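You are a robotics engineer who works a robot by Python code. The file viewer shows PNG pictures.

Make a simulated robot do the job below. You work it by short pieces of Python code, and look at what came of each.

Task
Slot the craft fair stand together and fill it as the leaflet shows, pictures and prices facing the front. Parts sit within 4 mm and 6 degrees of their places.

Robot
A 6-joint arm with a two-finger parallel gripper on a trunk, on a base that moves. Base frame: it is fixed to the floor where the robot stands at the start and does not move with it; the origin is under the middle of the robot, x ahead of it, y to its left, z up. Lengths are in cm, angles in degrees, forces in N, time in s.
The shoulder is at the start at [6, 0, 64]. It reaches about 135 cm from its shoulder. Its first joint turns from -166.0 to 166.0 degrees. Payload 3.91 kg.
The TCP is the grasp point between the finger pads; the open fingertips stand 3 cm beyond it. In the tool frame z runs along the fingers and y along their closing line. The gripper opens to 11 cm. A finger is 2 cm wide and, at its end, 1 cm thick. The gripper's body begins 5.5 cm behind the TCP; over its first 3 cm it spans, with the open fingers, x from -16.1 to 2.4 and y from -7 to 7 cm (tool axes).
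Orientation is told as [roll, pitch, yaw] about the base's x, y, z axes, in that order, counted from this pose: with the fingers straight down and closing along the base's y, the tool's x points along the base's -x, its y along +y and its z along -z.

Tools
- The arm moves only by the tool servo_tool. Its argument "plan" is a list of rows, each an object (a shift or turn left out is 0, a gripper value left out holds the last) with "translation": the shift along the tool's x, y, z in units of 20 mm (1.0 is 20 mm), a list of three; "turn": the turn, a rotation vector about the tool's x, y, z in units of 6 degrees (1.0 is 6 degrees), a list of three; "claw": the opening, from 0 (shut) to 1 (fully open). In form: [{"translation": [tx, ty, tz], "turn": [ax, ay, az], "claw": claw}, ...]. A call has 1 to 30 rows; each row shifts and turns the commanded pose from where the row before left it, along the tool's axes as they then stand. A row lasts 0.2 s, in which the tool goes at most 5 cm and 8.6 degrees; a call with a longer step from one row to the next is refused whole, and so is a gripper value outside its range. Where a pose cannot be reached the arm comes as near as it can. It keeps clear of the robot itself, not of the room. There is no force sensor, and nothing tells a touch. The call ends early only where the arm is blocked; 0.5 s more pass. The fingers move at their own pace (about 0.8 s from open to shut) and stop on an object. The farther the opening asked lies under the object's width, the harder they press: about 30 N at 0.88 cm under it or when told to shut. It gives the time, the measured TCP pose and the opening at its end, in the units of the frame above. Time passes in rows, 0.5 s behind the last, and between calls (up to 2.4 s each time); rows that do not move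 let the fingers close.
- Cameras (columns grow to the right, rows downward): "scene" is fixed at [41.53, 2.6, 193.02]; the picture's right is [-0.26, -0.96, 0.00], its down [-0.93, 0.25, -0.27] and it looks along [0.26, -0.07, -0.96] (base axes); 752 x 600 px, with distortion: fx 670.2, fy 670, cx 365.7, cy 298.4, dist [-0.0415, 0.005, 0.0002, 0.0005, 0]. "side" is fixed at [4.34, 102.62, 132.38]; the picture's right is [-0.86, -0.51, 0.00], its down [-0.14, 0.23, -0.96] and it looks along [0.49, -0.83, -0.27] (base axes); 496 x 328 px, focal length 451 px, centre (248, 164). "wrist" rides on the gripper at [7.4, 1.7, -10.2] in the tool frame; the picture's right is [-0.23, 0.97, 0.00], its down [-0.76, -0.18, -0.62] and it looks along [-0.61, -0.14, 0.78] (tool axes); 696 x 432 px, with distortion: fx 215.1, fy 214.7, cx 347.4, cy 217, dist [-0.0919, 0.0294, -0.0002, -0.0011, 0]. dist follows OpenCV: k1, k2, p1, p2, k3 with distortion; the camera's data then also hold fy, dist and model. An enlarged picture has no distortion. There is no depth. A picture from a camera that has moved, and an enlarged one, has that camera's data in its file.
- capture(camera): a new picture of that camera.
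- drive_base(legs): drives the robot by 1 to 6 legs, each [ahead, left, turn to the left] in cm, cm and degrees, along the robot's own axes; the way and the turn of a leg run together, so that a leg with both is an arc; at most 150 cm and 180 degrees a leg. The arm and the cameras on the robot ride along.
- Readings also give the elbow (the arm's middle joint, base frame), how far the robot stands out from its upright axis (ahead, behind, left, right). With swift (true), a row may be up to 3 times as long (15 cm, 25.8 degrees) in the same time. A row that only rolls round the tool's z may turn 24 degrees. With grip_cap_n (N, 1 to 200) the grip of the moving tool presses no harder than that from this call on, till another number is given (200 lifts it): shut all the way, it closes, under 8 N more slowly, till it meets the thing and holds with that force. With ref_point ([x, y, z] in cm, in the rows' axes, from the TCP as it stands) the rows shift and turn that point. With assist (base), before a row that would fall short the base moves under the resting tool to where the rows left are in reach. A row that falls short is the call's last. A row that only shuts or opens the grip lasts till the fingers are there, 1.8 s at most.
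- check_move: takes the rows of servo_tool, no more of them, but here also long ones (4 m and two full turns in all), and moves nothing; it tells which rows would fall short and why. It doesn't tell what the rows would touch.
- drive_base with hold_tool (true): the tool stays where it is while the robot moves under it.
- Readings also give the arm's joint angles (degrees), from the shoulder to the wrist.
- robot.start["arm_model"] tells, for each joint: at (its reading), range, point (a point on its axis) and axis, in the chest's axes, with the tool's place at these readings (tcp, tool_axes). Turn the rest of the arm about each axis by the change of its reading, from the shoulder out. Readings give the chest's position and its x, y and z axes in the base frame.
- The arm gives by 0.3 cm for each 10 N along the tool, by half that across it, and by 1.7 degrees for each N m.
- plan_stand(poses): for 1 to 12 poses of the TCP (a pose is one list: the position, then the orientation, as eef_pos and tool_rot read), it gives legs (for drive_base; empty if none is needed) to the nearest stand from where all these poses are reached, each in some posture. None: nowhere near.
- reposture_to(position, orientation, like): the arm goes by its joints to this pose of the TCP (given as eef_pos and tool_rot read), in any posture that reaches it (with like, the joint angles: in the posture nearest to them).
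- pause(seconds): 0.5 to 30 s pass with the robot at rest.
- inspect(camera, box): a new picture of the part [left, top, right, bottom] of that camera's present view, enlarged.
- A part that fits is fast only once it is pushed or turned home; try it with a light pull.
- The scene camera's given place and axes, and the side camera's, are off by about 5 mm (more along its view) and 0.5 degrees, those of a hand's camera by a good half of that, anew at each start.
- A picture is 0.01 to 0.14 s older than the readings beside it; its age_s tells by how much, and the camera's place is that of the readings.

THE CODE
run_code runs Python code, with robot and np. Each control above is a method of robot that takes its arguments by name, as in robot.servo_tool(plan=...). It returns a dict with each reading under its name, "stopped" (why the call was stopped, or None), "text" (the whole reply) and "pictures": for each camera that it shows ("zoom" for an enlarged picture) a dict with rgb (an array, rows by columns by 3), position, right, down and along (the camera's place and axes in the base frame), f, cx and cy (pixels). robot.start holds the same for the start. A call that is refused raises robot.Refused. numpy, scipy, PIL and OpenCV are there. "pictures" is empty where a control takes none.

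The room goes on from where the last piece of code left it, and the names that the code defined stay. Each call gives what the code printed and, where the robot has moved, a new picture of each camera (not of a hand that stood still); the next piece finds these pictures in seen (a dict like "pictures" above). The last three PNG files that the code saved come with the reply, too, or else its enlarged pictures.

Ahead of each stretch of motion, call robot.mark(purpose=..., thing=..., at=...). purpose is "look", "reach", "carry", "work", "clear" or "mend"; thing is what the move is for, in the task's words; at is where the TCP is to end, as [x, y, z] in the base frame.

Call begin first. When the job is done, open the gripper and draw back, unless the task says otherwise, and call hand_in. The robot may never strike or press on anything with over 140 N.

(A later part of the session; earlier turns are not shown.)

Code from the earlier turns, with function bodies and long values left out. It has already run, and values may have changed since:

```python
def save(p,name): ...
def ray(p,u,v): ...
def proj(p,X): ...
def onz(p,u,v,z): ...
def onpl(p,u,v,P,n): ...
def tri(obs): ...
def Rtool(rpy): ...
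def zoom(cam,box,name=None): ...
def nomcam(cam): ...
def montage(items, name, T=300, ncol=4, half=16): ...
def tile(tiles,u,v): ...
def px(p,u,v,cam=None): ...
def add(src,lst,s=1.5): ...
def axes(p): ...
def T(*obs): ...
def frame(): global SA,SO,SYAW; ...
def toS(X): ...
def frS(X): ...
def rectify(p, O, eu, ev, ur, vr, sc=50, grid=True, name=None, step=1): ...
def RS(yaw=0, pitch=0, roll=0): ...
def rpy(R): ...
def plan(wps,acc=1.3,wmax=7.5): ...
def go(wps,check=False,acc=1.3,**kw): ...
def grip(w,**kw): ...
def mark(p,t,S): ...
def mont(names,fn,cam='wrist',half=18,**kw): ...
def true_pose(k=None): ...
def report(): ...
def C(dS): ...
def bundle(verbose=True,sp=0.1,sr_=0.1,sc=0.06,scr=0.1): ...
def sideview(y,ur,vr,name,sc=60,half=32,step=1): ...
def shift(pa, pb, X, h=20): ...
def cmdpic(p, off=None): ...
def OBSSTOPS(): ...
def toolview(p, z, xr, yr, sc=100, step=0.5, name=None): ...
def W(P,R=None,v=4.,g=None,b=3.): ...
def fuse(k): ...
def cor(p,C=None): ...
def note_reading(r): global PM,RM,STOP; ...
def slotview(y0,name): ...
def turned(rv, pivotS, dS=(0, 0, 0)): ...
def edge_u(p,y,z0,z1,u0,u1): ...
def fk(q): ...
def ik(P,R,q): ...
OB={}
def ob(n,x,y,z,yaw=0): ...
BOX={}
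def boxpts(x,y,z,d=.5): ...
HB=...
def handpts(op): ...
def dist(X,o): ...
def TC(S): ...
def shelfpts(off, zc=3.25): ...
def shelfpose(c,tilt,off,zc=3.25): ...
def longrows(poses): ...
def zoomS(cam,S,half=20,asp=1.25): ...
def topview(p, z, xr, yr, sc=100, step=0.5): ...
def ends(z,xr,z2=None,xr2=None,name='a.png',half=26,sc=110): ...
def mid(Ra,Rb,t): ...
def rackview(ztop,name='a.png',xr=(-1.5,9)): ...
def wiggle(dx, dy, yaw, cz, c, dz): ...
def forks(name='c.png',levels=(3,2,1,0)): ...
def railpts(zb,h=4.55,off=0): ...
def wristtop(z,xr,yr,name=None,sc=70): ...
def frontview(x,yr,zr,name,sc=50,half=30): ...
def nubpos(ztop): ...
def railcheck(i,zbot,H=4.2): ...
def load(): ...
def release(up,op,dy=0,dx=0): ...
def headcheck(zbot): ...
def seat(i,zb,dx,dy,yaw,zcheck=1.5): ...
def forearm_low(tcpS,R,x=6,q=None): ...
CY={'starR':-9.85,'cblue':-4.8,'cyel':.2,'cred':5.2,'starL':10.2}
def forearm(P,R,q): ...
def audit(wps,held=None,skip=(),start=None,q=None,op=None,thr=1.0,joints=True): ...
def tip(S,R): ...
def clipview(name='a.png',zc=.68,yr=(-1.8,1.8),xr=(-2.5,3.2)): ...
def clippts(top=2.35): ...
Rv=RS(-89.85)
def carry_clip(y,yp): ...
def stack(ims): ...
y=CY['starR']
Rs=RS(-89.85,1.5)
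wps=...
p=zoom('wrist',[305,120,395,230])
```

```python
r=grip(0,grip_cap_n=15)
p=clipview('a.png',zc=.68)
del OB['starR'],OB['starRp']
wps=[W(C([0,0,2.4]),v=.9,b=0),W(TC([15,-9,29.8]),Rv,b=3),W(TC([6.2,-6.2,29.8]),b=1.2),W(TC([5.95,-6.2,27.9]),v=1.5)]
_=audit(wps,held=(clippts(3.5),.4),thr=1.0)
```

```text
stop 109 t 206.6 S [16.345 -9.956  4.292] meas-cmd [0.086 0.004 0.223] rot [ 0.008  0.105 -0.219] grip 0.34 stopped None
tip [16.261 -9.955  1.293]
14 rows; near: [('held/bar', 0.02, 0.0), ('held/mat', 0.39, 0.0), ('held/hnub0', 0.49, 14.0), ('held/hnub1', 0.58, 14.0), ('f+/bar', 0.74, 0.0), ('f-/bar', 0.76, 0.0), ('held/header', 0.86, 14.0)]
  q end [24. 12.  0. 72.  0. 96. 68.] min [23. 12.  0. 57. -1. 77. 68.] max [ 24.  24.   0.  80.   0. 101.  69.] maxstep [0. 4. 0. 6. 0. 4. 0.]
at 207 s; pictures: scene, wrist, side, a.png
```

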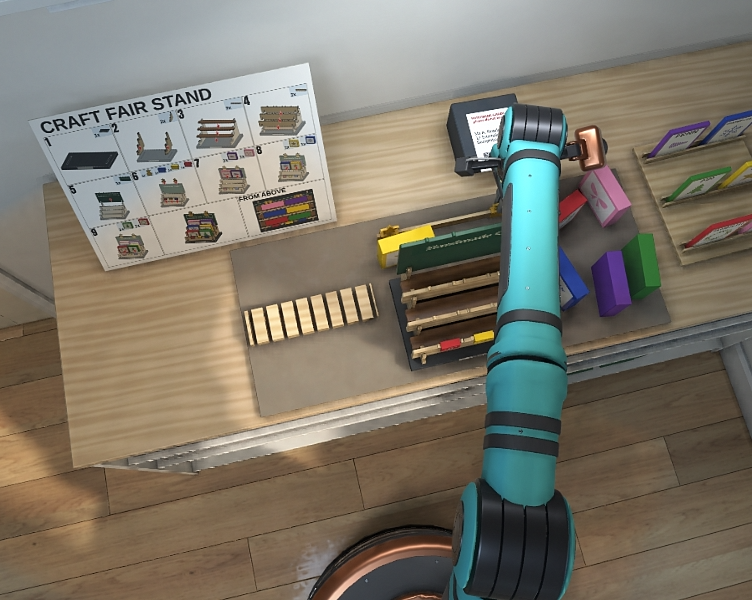

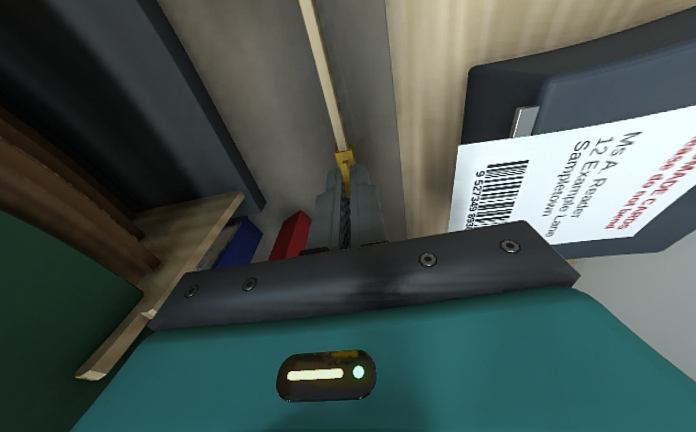

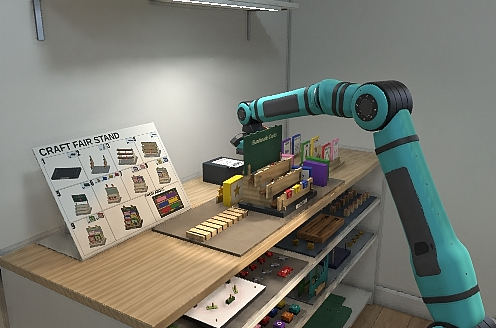

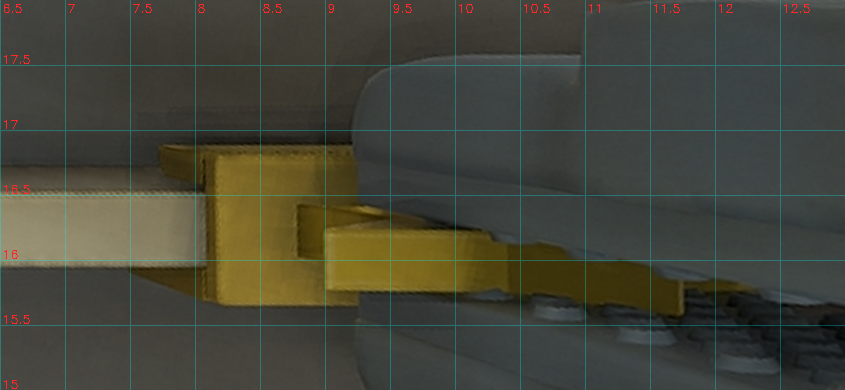

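```python
mark('carry','right star clip',[6.0,-6.2,25.35])
wps[-1]=W(TC([5.95,-6.2,28.0]),v=1.5)
r=go(wps)
p=clipview('a.png',zc=toS(PM)[2]-3.6)
a=wristtop(21.45,(4.5,7.5),(-9,5),'b.png',sc=90)
frontview(6,(-10.5,-1.5),(19,27),'c.png',sc=80,half=20)
```

```text
stop 110 t 209.9 S [ 5.859 -6.435 27.841] meas-cmd [-0.021 -0.125 -0.029] rot [ 0.104 -0.258 -0.234] grip 0.32 stopped None
tip [ 5.872 -6.43  24.841]
at 210 s; pictures: scene, wrist, side, a.png, b.png, c.png
```

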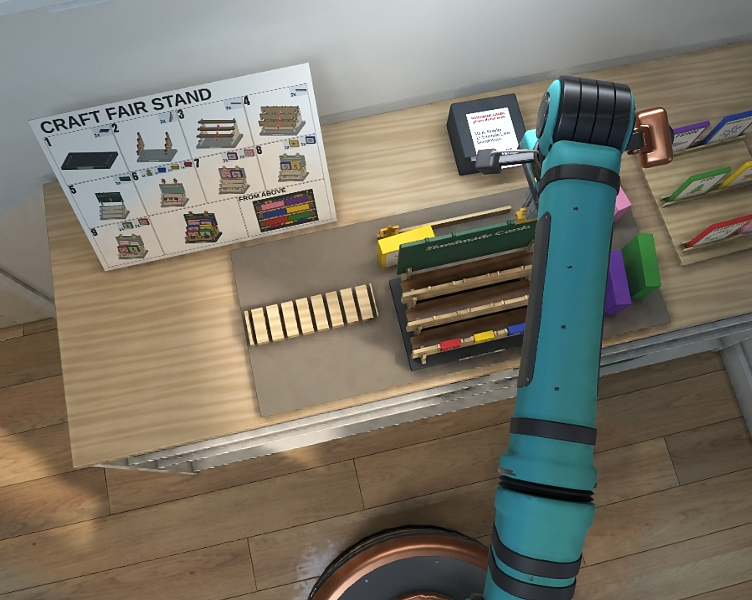

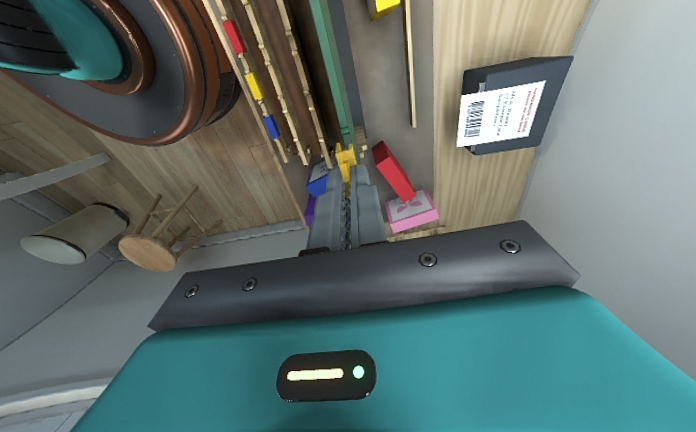

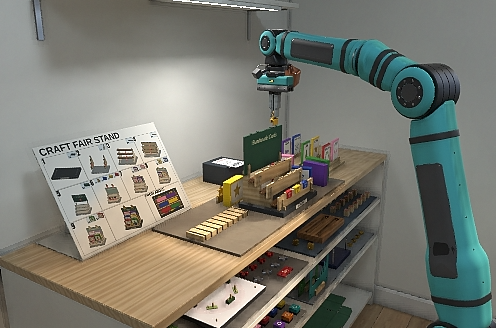

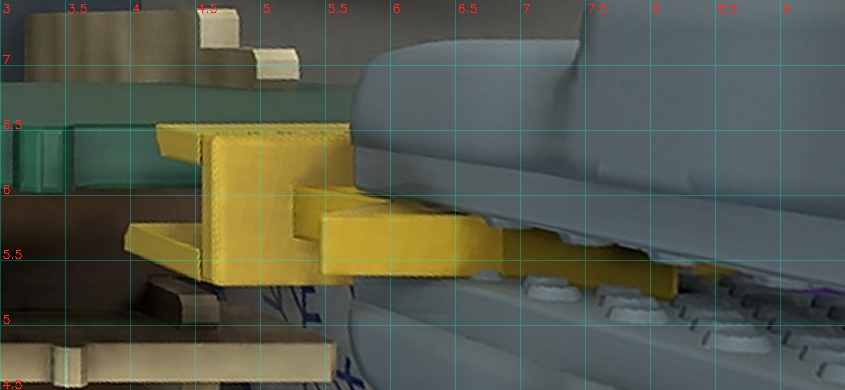

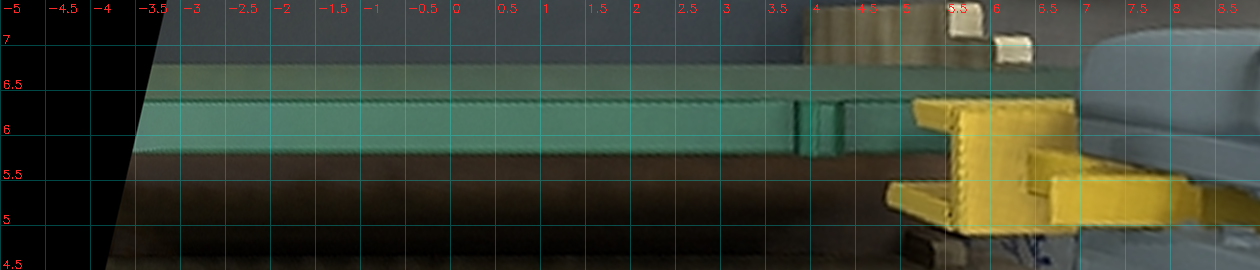

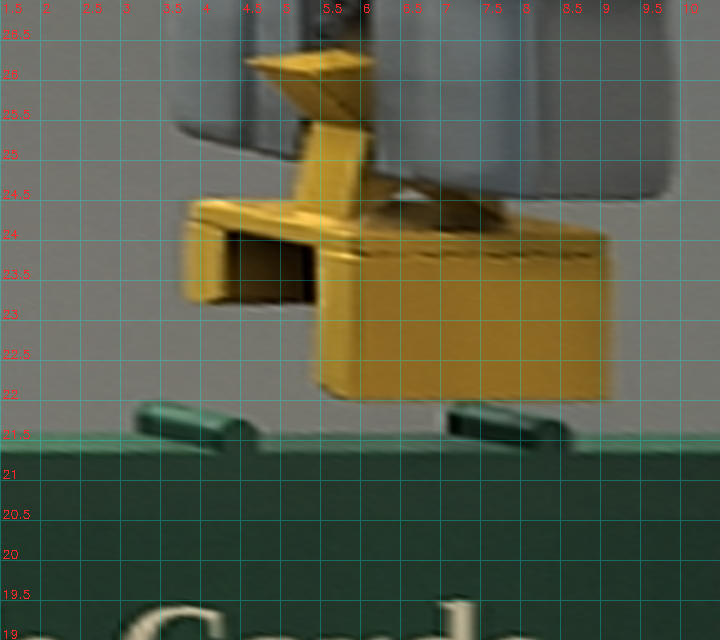

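```python
r=go([W(C([.04,.12,-.95]),v=.8,b=.3),W(C([.13,.12,-1.5]),v=.5)])
p=clipview('a.png',zc=toS(PM)[2]-3.58)
a=wristtop(21.45,(4.5,7.5),(-8,0),'b.png',sc=120)
frontview(6,(-10.5,-1.5),(19,27),'c.png',sc=80,half=20)
```

```text
stop 111 t 210.8 S [ 6.073 -6.269 26.53 ] meas-cmd [ 0.063 -0.079  0.16 ] rot [ 0.135 -0.182 -0.297] grip 0.32 stopped None
tip [ 6.082 -6.262 23.53 ]
at 211 s; pictures: scene, wrist, side, a.png, b.png, c.png
```

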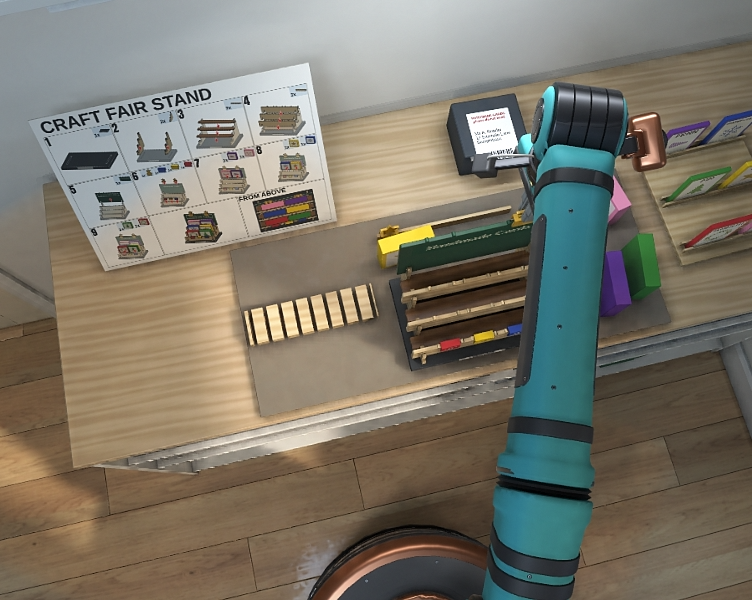

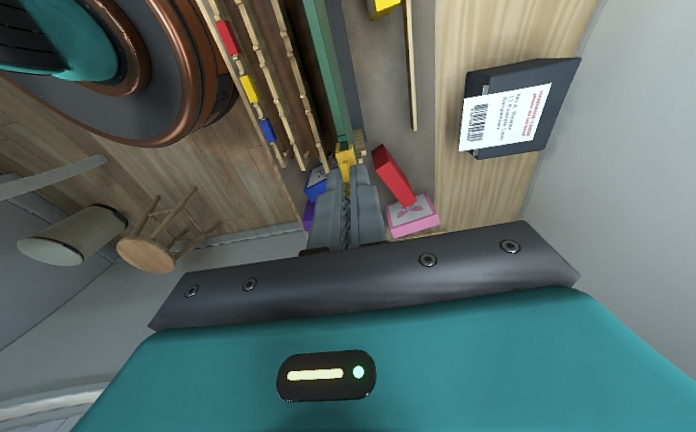

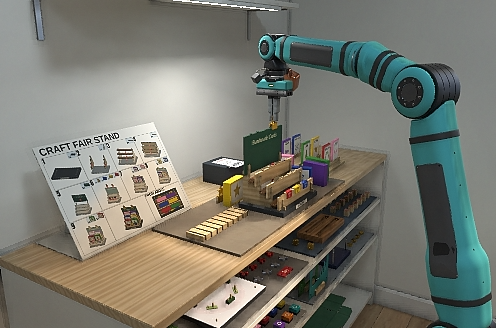

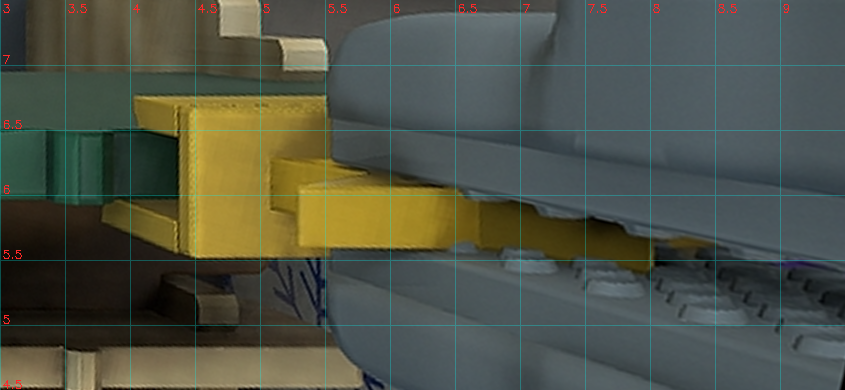

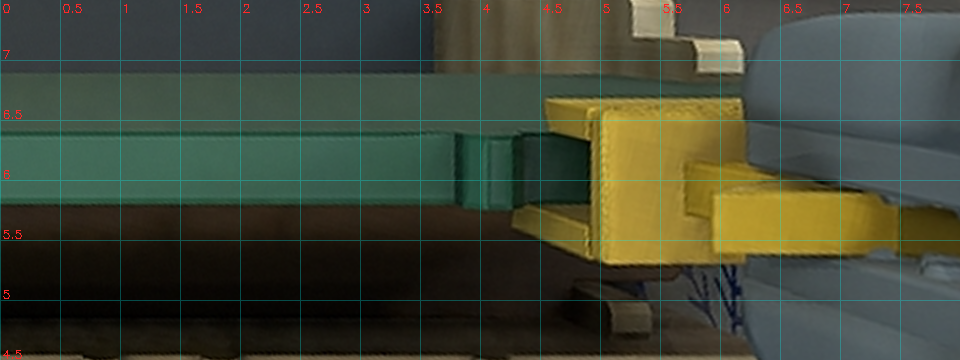

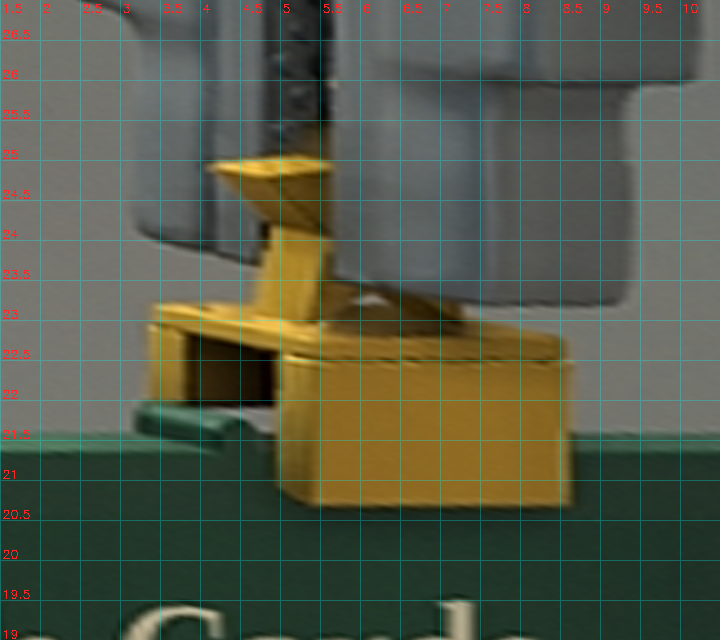

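```python
mark('work','right star clip',[6.08,-6.2,25.35])
r=go([W(C([0,.04,-.35]),v=.4,b=.1),W(C([0,.04,-1.45]),v=.4)]);print(load())
p=clipview('a.png',zc=21.77)
frontview(6,(-10.5,-1.5),(18,26),'c.png',sc=80,half=20)
```

```text
stop 112 t 212.0 S [ 6.019 -6.179 25.271] meas-cmd [ 0.009 -0.029  0.351] rot [ 0.103 -0.281 -0.293] grip 0.32 stopped None
(np.float64(0.22086863556874903), array([ 0.103, -0.281, -0.293]))
tip [ 6.033 -6.173 22.271]
at 212 s; pictures: scene, wrist, side, a.png, c.png
```

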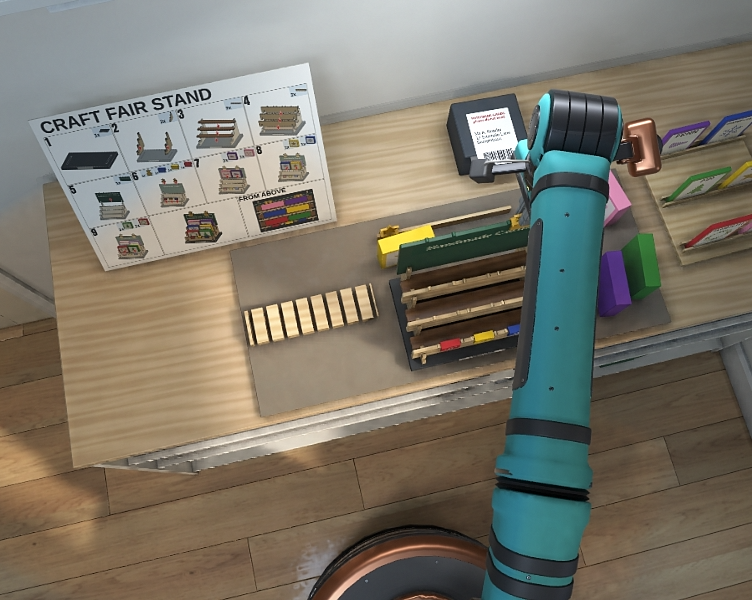

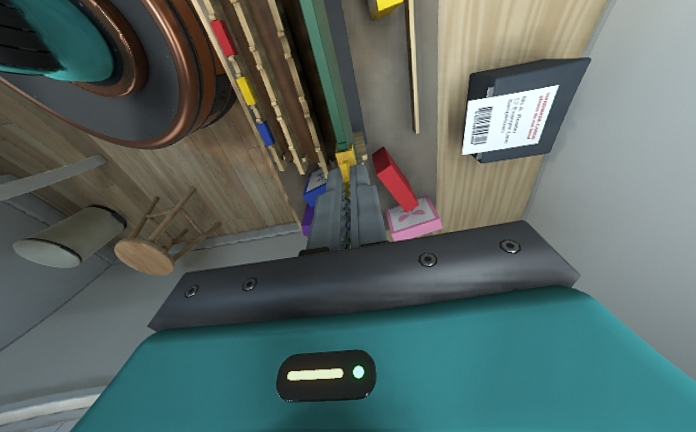

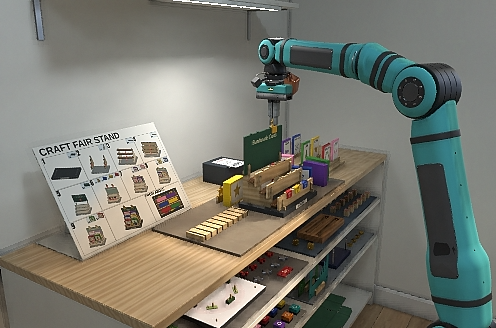

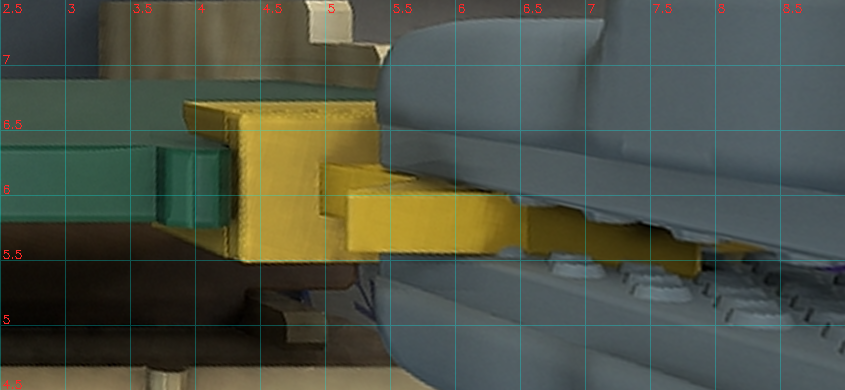

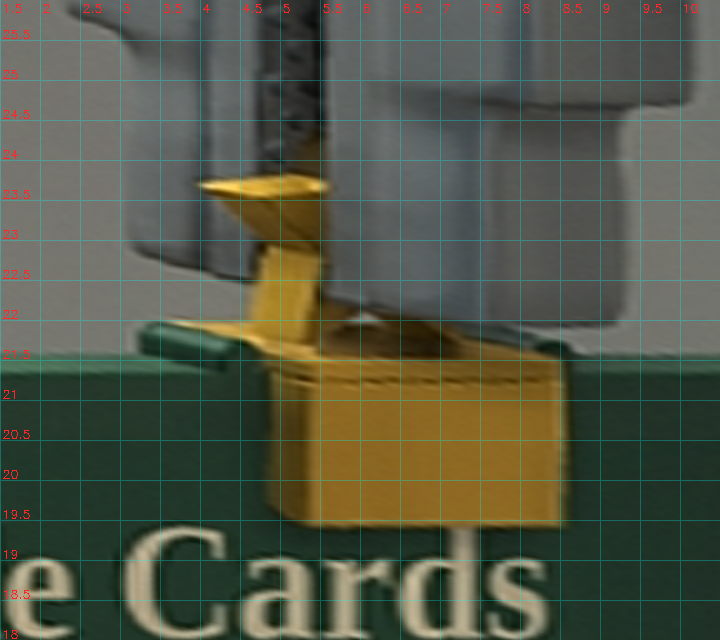

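```python
ob('pstarR',(5.48,6.68),(-7.6,-4.35),(19.6,21.75));ob('pstarRp',(5.85,6.3),(-7.7,-4.25),(21.75,25))
y=10.25;Rs=RS(-89.85,2)
wps=[W(C([0,0,3.9]),v=1.8,b=.5),W(TC([15,y-1.5,29]),b=3),W(TC([17,y,23]),Rs,b=2),W(tip([16.45,y,6],Rs),v=3.5,b=1),W(tip([16.27,y,4.2],Rs),v=2,b=.3),W(tip([16.25,y,1.2],Rs),v=1.5)]
st,q=audit(wps,thr=1.3,op=1.3)
```

```text
17 rows; near: [('f+/pstarR', 0.3, 0.0), ('f-/pstarR', 0.3, 0.0), ('f-/starLp', 0.31, 17.0), ('f-/pstarRp', 0.34, 2.3), ('f+/pstarRp', 0.43, 2.0), ('f+/starLp', 0.5, 17.0), ('f+/starL', 0.51, 17.0), ('f-/yellow', 0.54, 17.0), ('f-/starL', 0.54, 17.0), ('f-/header', 0.66, 0.0), ('f+/header', 0.71, 0.0), ('f-/hnub0', 0.75, 0.0)]
  q end [ 9. 19.  0. 87. -0. 75. 83.] min [ 9. 12.  0. 64. -0. 75. 68.] max [24. 19.  0. 87.  0. 99. 83.] maxstep [3. 1. 0. 4. 0. 4. 3.]
at 212 s; pictures: none, as the robot has not moved
```

```python
_=audit(wps,thr=2,op=1.3,skip=[(a,b) for a in('f+','f-') for b in OB],joints=False)
mark('clear','right star clip',[6.05,-6.2,29])
r=release(.2,1.3)
mark('reach','left star clip',[16.35,y,4.2])
wps[0]=W(C([0,0,3.7]),v=1.8,b=.5)
r=go(wps)
p=clipview('a.png',zc=.68)
frontview(6,(-10.5,-1.5),(18,26),'c.png',sc=60,half=20)
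```

```text
17 rows; near: [('forearm/hnub3', 1.63, 17.0), ('forearm/header', 1.8, 17.0)]
stop 113 t 212.8 S [ 6.11  -6.192 25.24 ] meas-cmd [ 0.1   -0.042  0.12 ] rot [ 0.132 -0.202 -0.328] grip 1.28 stopped None
stop 114 t 216.6 S [16.376  9.992  4.13 ] meas-cmd [ 0.092 -0.148  0.062] rot [ 0.049  0.192 -0.212] grip 1.28 stopped None
tip [16.262  9.995  1.132]
at 217 s; pictures: scene, wrist, side, a.png, c.png
```

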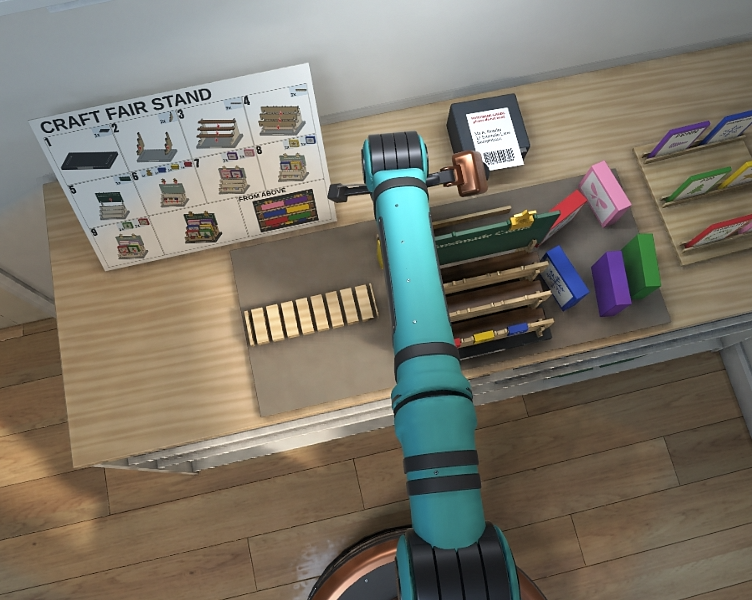

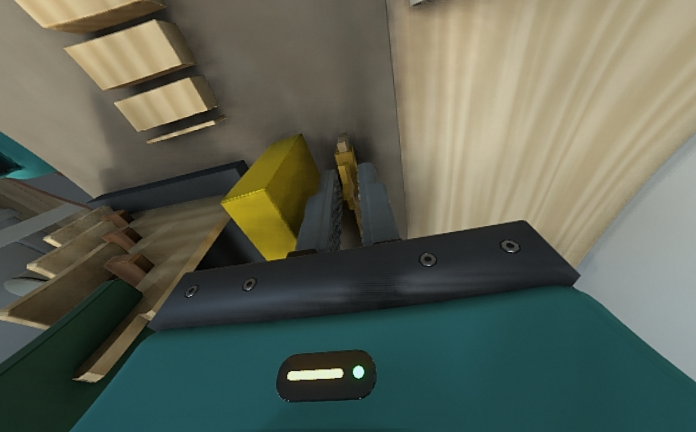

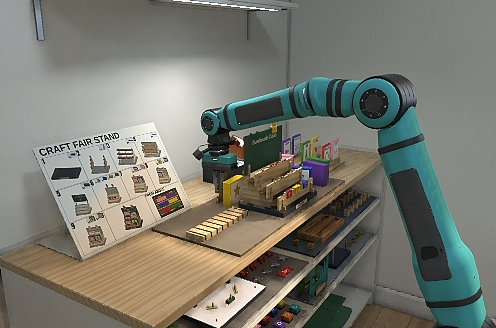

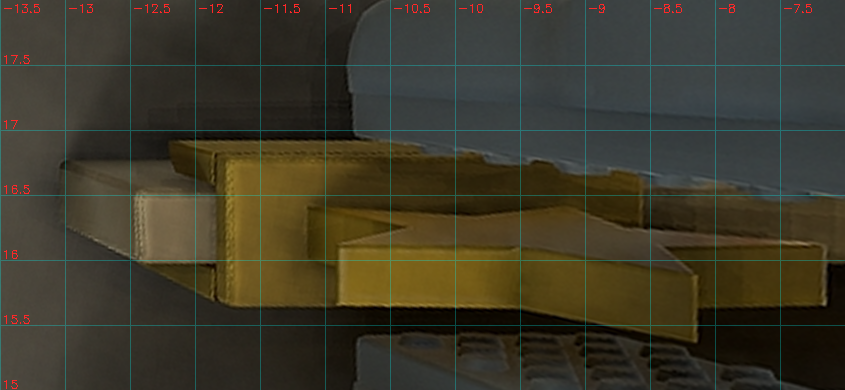

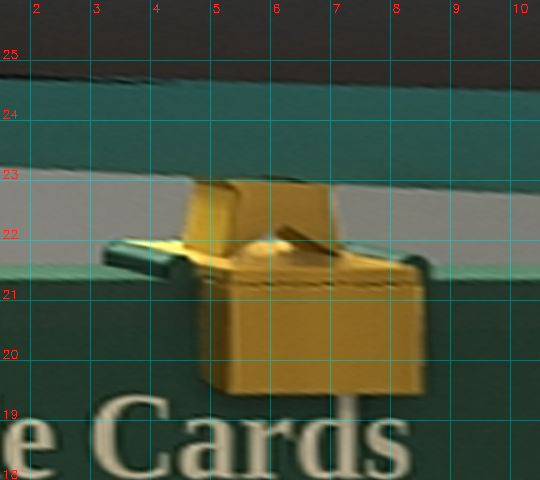

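```python
r=grip(0,grip_cap_n=15)
del OB['starL'],OB['starLp']
wps=[W(C([0,0,3.5]),v=1.1,b=0),W(TC([15.5,9.5,29.8]),Rv,b=3),W(TC([6.2,5.9,29.8]),b=1.2),W(TC([6.0,5.9,28.0]),v=1.5)]
_=audit(wps,held=(clippts(3.5),.4),thr=1.2)
p=clipview('a.png',zc=.68)
```

```text
stop 115 t 218.1 S [16.228 10.005  4.031] meas-cmd [-0.057 -0.135 -0.038] rot [ 0.037 -0.096 -0.192] grip 0.34 stopped None
15 rows; near: [('held/bar', 0.01, 0.0), ('held/mat', 0.39, 0.0), ('held/hnub2', 0.58, 15.0), ('held/hnub3', 0.62, 15.0), ('f+/bar', 0.74, 0.0), ('f-/bar', 0.76, 0.0), ('held/header', 0.95, 15.0), ('f-/yellow', 0.99, 0.0), ('held/table', 1.01, 0.0)]
  q end [14.  8.  0. 77.  0. 95. 78.] min [ 9.  8.  0. 64. -0. 75. 78.] max [14. 19.  0. 87.  0. 99. 83.] maxstep [1. 3. 0. 4. 0. 4. 1.]
tip [16.128 10.007  1.032]
at 218 s; pictures: scene, wrist, side, a.png
```

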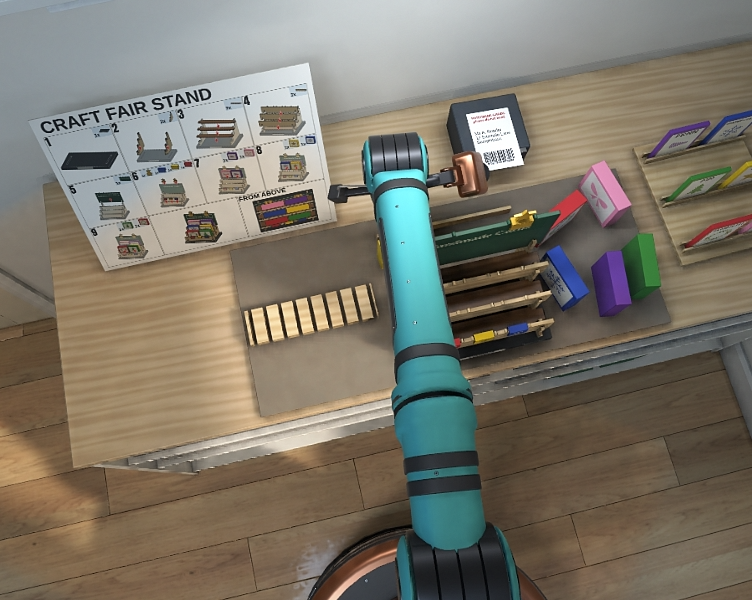

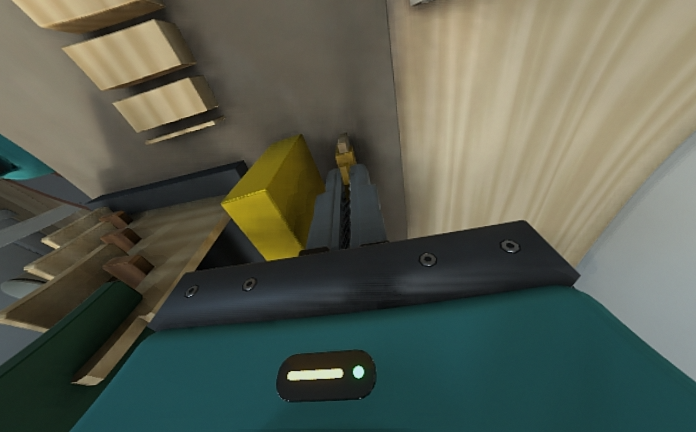

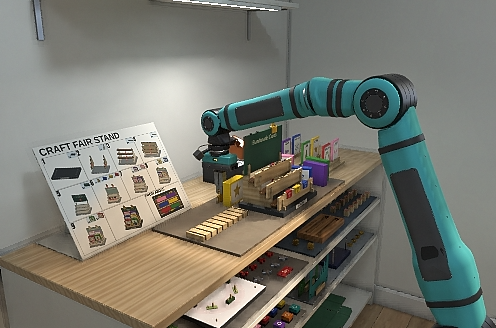

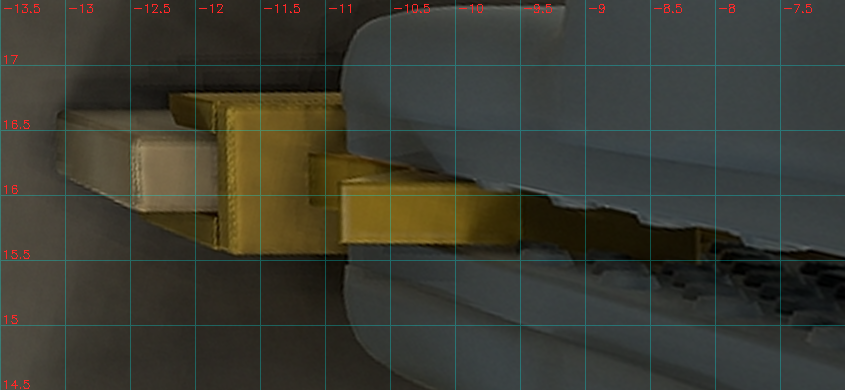

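```python
mark('carry','left star clip',[6.05,5.85,25.15])
wps[-1]=W(TC([6.0,5.95,27.8]),v=1.5)
r=go(wps)
p=clipview('a.png',zc=toS(PM)[2]-3.4)
a=wristtop(21.45,(4.5,7.5),(3.5,12.5),'b.png',sc=110)
frontview(6,(1.5,10.5),(19,27),'c.png',sc=80,half=20)
```

```text
stop 116 t 221.6 S [ 5.925  6.026 27.882] meas-cmd [-0.005  0.186  0.212] rot [-0.053  0.147 -0.178] grip 0.34 stopped None
tip [ 5.917  6.023 24.882]
at 222 s; pictures: scene, wrist, side, a.png, b.png, c.png
```

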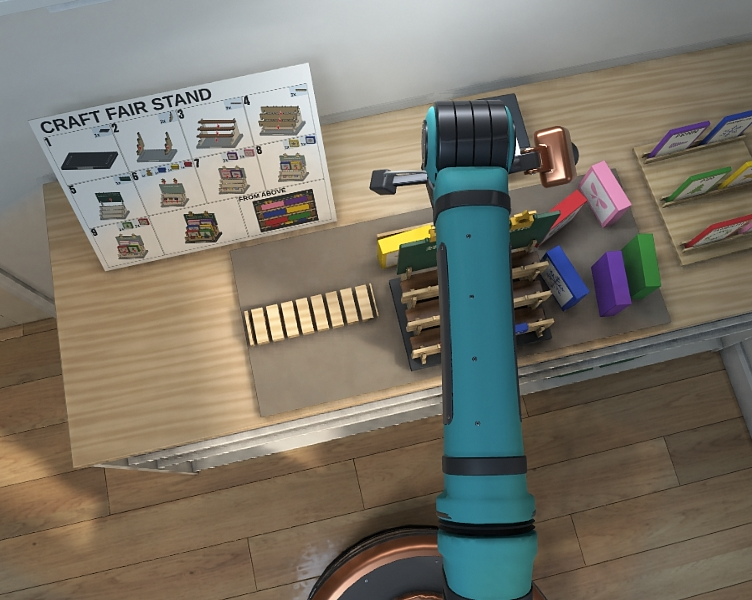

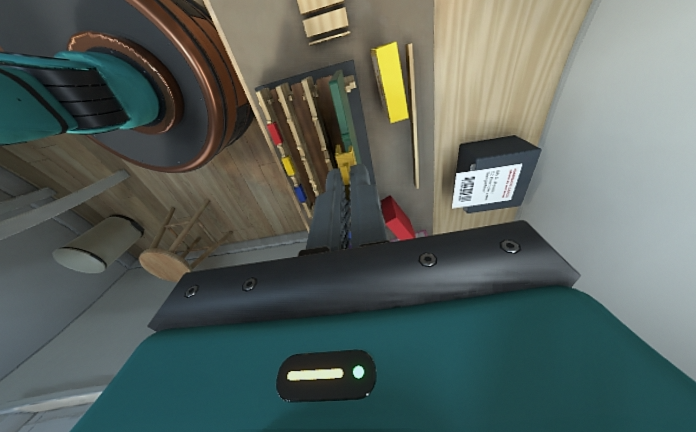

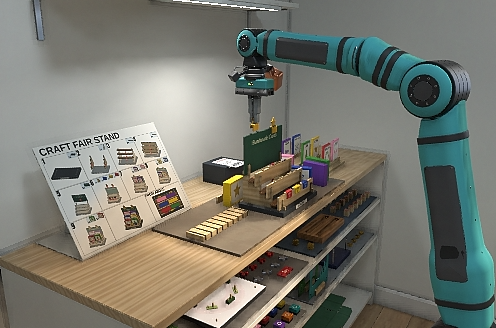

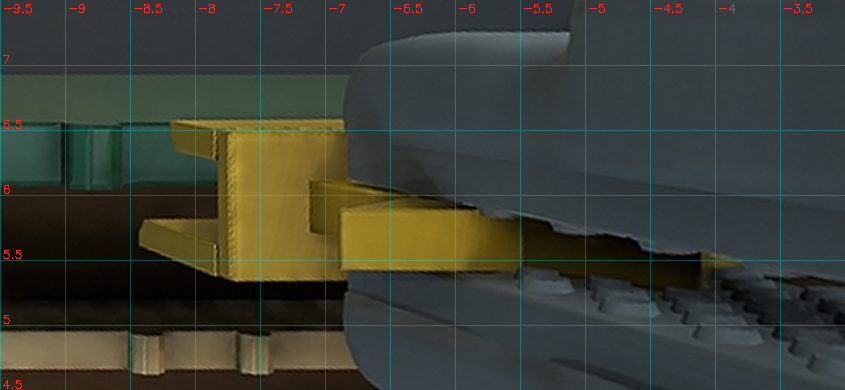

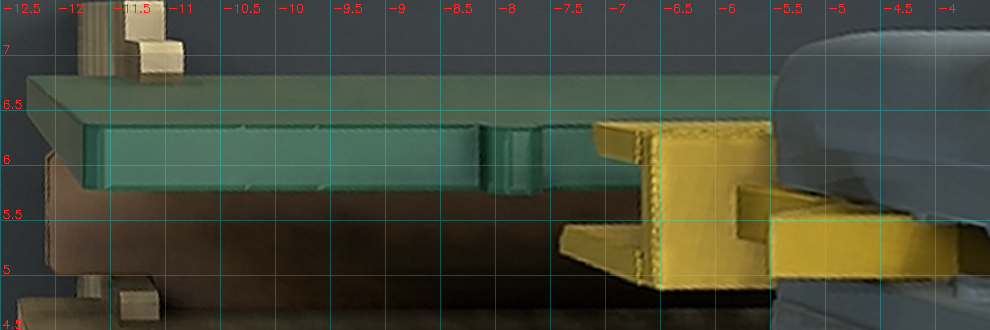

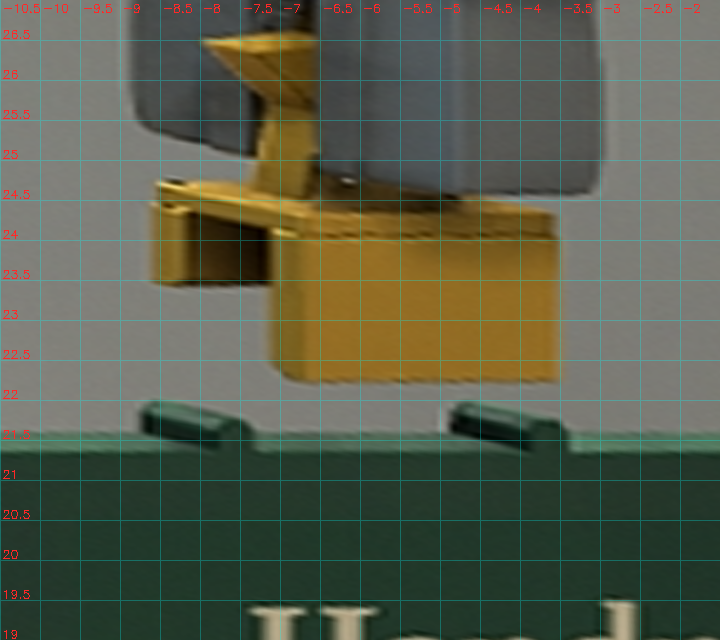

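```python
r=go([W(C([.02,-.12,-1.05]),v=.8,b=.3),W(C([.1,-.12,-1.55]),v=.5)])
p=clipview('a.png',zc=toS(PM)[2]-3.4)
a=wristtop(21.45,(4.5,7.5),(3.5,12.5),'b.png',sc=110)
frontview(6,(1.5,10.5),(19,27),'c.png',sc=80,half=20)
```

```text
stop 117 t 222.7 S [ 6.019  5.768 26.286] meas-cmd [-0.011  0.048  0.166] rot [-0.109  0.178 -0.132] grip 0.34 stopped None
tip [ 6.009  5.762 23.286]
at 223 s; pictures: scene, wrist, side, a.png, b.png, c.png
```

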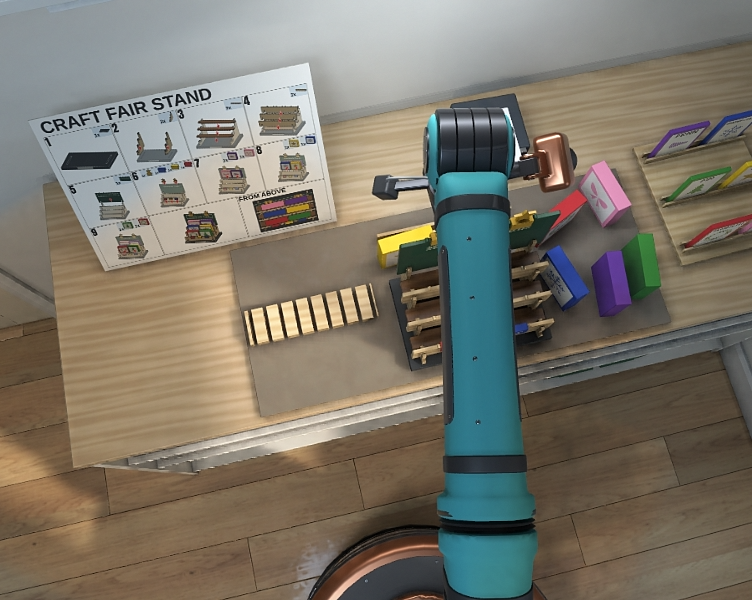

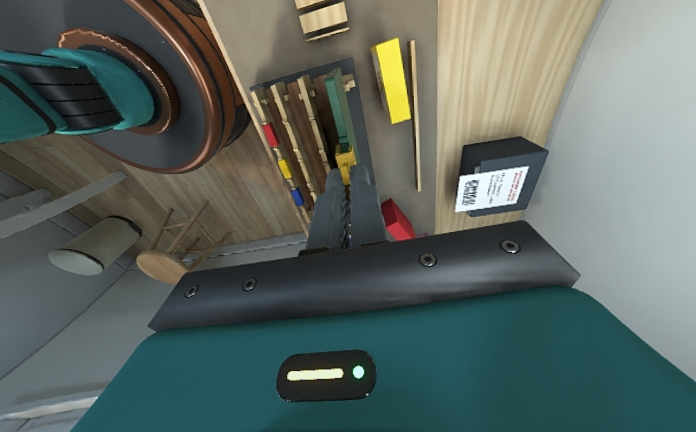

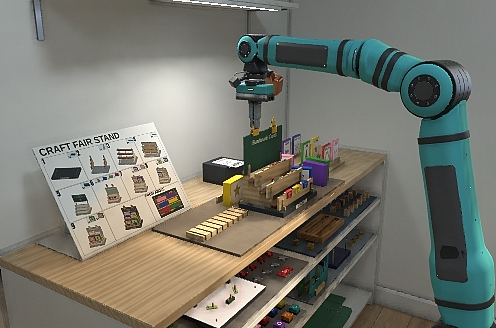

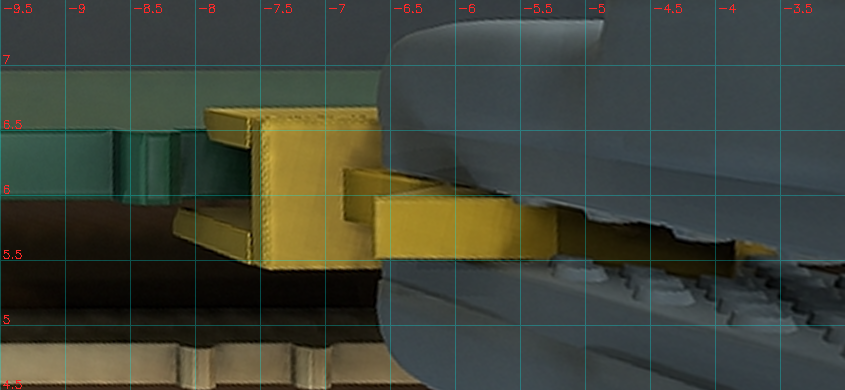

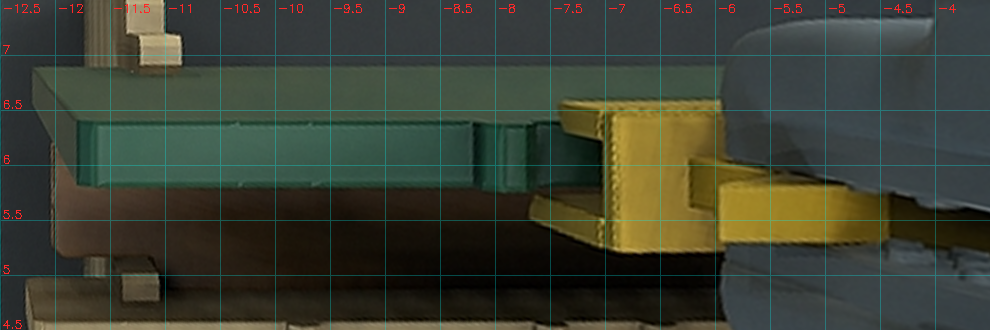

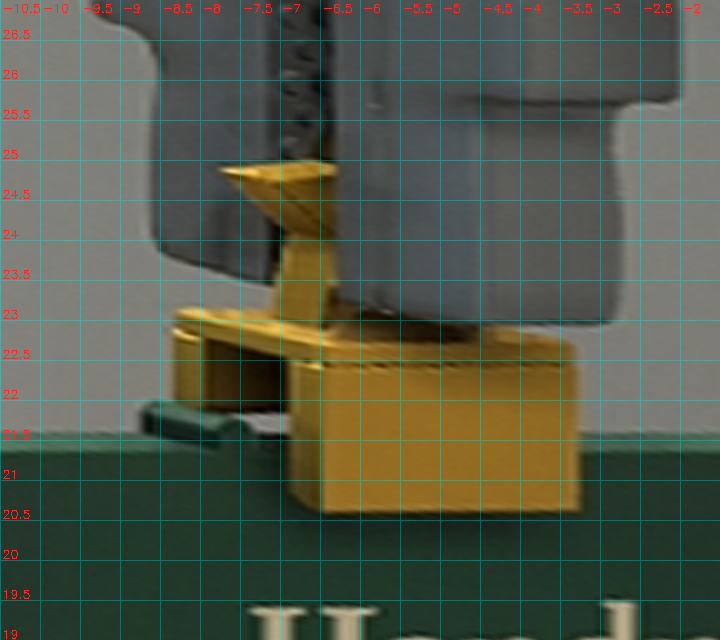

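```python
mark('work','left star clip',[6.08,5.85,25.1])
r=go([W(C([.08,.09,-.3]),v=.4,b=.1),W(C([.08,.09,-1.42]),v=.4)]);print(load())
p=clipview('a.png',zc=21.77)
frontview(6,(-10,10),(18,26),'c.png',sc=55,half=30)
```

```text
stop 118 t 223.8 S [ 6.05   5.79  25.046] meas-cmd [-0.06  -0.02   0.346] rot [ 0.005 -0.004 -0.204] grip 0.34 stopped None
(np.float64(0.2162885750258141), array([ 0.005, -0.004, -0.204]))
tip [ 6.05   5.79  22.046]
at 224 s; pictures: scene, wrist, side, a.png, c.png
```

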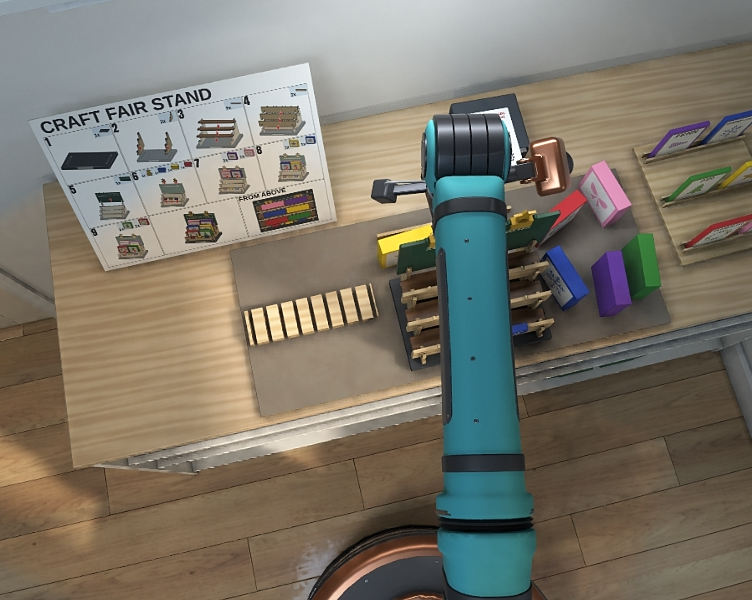

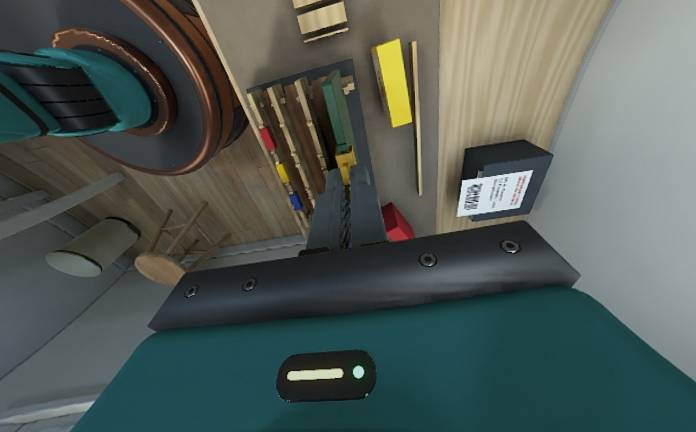

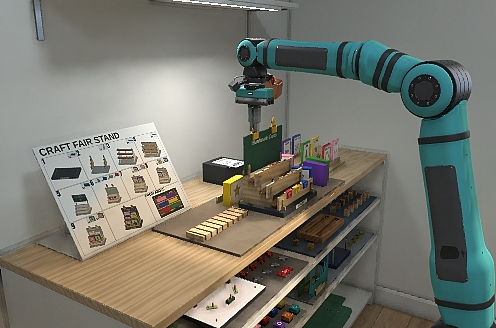

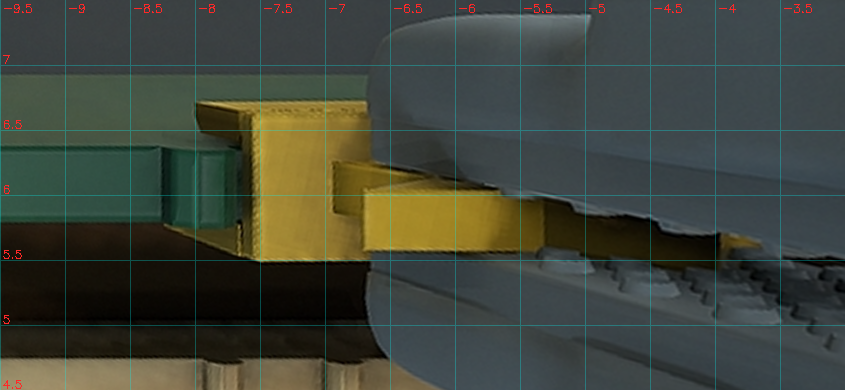

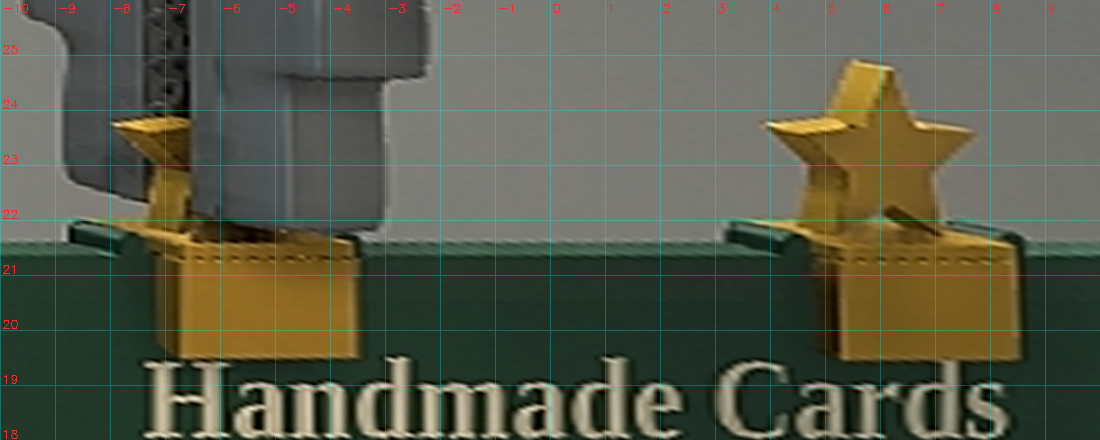

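```python
ob('pstarL',(5.48,6.68),(4.35,7.6),(19.6,21.75));ob('pstarLp',(5.85,6.3),(4.25,7.7),(21.75,25))
p=zoom('scene',[205,135,330,235]);save(p['rgb'],'a.png')
p=zoom('scene',[100,165,230,268]);save(p['rgb'],'b.png')
p=zoom('scene',[520,150,700,330]);save(p['rgb'],'c.png')
print(BOX)
for k,v in HB.items(): print(k,v.min(0),v.max(0))
print({k:(v[0].round(2),v[1].round(2)) for k,v in OB.items() if k[-1] in 'abc' and 'L' in k or k in('backL','toeL','sh2','sh2t','rail2','rail1','rail0','header','notchL0','notchL1','notchL2','cardrack','printer','rack')})
```

```text
{'pink': (array([ 14.1 , -27.93,   6.16]), np.float64(-168.40763002922418)), 'red': (array([ 11.608, -18.375,   6.16 ]), np.float64(-65.08479707718313)), 'blue': (array([  0.888, -15.897,   6.16 ]), np.float64(-164.5940503363054)), 'purple': (array([ -1.811, -23.81 ,   6.16 ]), np.float64(170.96507765394514)), 'green': (array([ -0.038, -29.741,   6.16 ]), np.float64(168.8886372998763)), 'yellow': (array([12.379,  8.408,  6.16 ]), np.float64(-85.09060605730349))}
body [ -2.6  -5.7 -10.3] [ 2.6  5.7 -5.5]
box [ -4.2  -3.5 -10. ] [-2.4  3.5 -5.8]
neck [ -4.  -4. -17.] [  4.   4. -10.]
lamp [-17.3  -3.  -13.7] [-10.    3.   -5.4]
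lamparm [-10.   -2.5 -14.3] [ -3.    2.5 -11. ]
cam [  5.8  -0.3 -13.5] [ 9.8  3.7 -9.5]
{'forkL0a': (array([-6.62, 10.  ,  1.7 ]), array([0.28, 0.3 , 1.7 ])), 'forkL0b': (array([-5.38, 10.  ,  1.7 ]), array([0.28, 0.3 , 1.7 ])), 'forkL0c': (array([-6., 10.,  1.]), array([0.34, 0.3 , 1.  ])), 'notchL0': (array([-4. , 10. ,  0.6]), array([1.1, 0.3, 0.6])), 'forkL1a': (array([-2.62, 10.  ,  3.2 ]), array([0.28, 0.3 , 3.2 ])), 'forkL1b': (array([-1.38, 10.  ,  3.2 ]), array([0.28, 0.3 , 3.2 ])), 'forkL1c': (array([-2. , 10. ,  2.5]), array([0.34, 0.3 , 2.5 ])), 'notchL1': (array([ 0. , 10. ,  2.1]), array([1.1, 0.3, 2.1])), 'forkL2a': (array([ 1.38, 10.  ,  4.7 ]), array([0.28, 0.3 , 4.7 ])), 'forkL2b': (array([ 2.62, 10.  ,  4.7 ]), array([0.28, 0.3 , 4.7 ])), 'forkL2c': (array([ 2., 10.,  4.]), array([0.34, 0.3 , 4.  ])), 'notchL2': (array([ 4. , 10. ,  3.6]), array([1.1, 0.3, 3.6])), 'forkL3a': (array([ 5.38, 10.  ,  6.2 ]), array([0.28, 0.3 , 6.2 ])), 'forkL3b': (array([ 6.62, 10.  ,  6.2 ]), array([0.28, 0.3 , 6.2 ])), 'forkL3c': (array([ 6. , 10. ,  5.5]), array([0.34, 0.3 , 5.5 ])), 'backL': (array([ 7.2, 10. ,  5.1]), array([0.3, 0.3, 5.1])), 'toeL': (array([-7.2, 10. ,  0.6]), array([0.3, 0.3, 0.6])), 'rack': (array([ 5.1 , 26.45, -1.06]), array([ 3.  , 11.05,  0.72])), 'printer': (array([ 29.5 , -11.  ,   2.05]), array([6.5 , 6.5 , 4.45])), 'cardrack': (array([  6. , -56. ,   4.8]), array([16. , 19. ,  7.2])), 'sh2': (array([4. , 0. , 7.5]), array([1.6 , 9.65, 0.3 ])), 'sh2t': (array([4. , 0. , 7.5]), array([ 1. , 11.4,  0.3])), 'rail0': (array([-6. ,  0. ,  2.5]), array([ 0.3, 11.8,  2.3])), 'rail1': (array([-2. ,  0. ,  5.5]), array([ 0.3, 11.8,  2.3])), 'rail2': (array([2. , 0. , 8.5]), array([ 0.3, 11.8,  2.3])), 'header': (array([ 6.02,  0.  , 15.35]), array([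 0.32, 11.8 ,  6.1 ]))}
at 224 s; pictures: a.png, b.png, c.png
```

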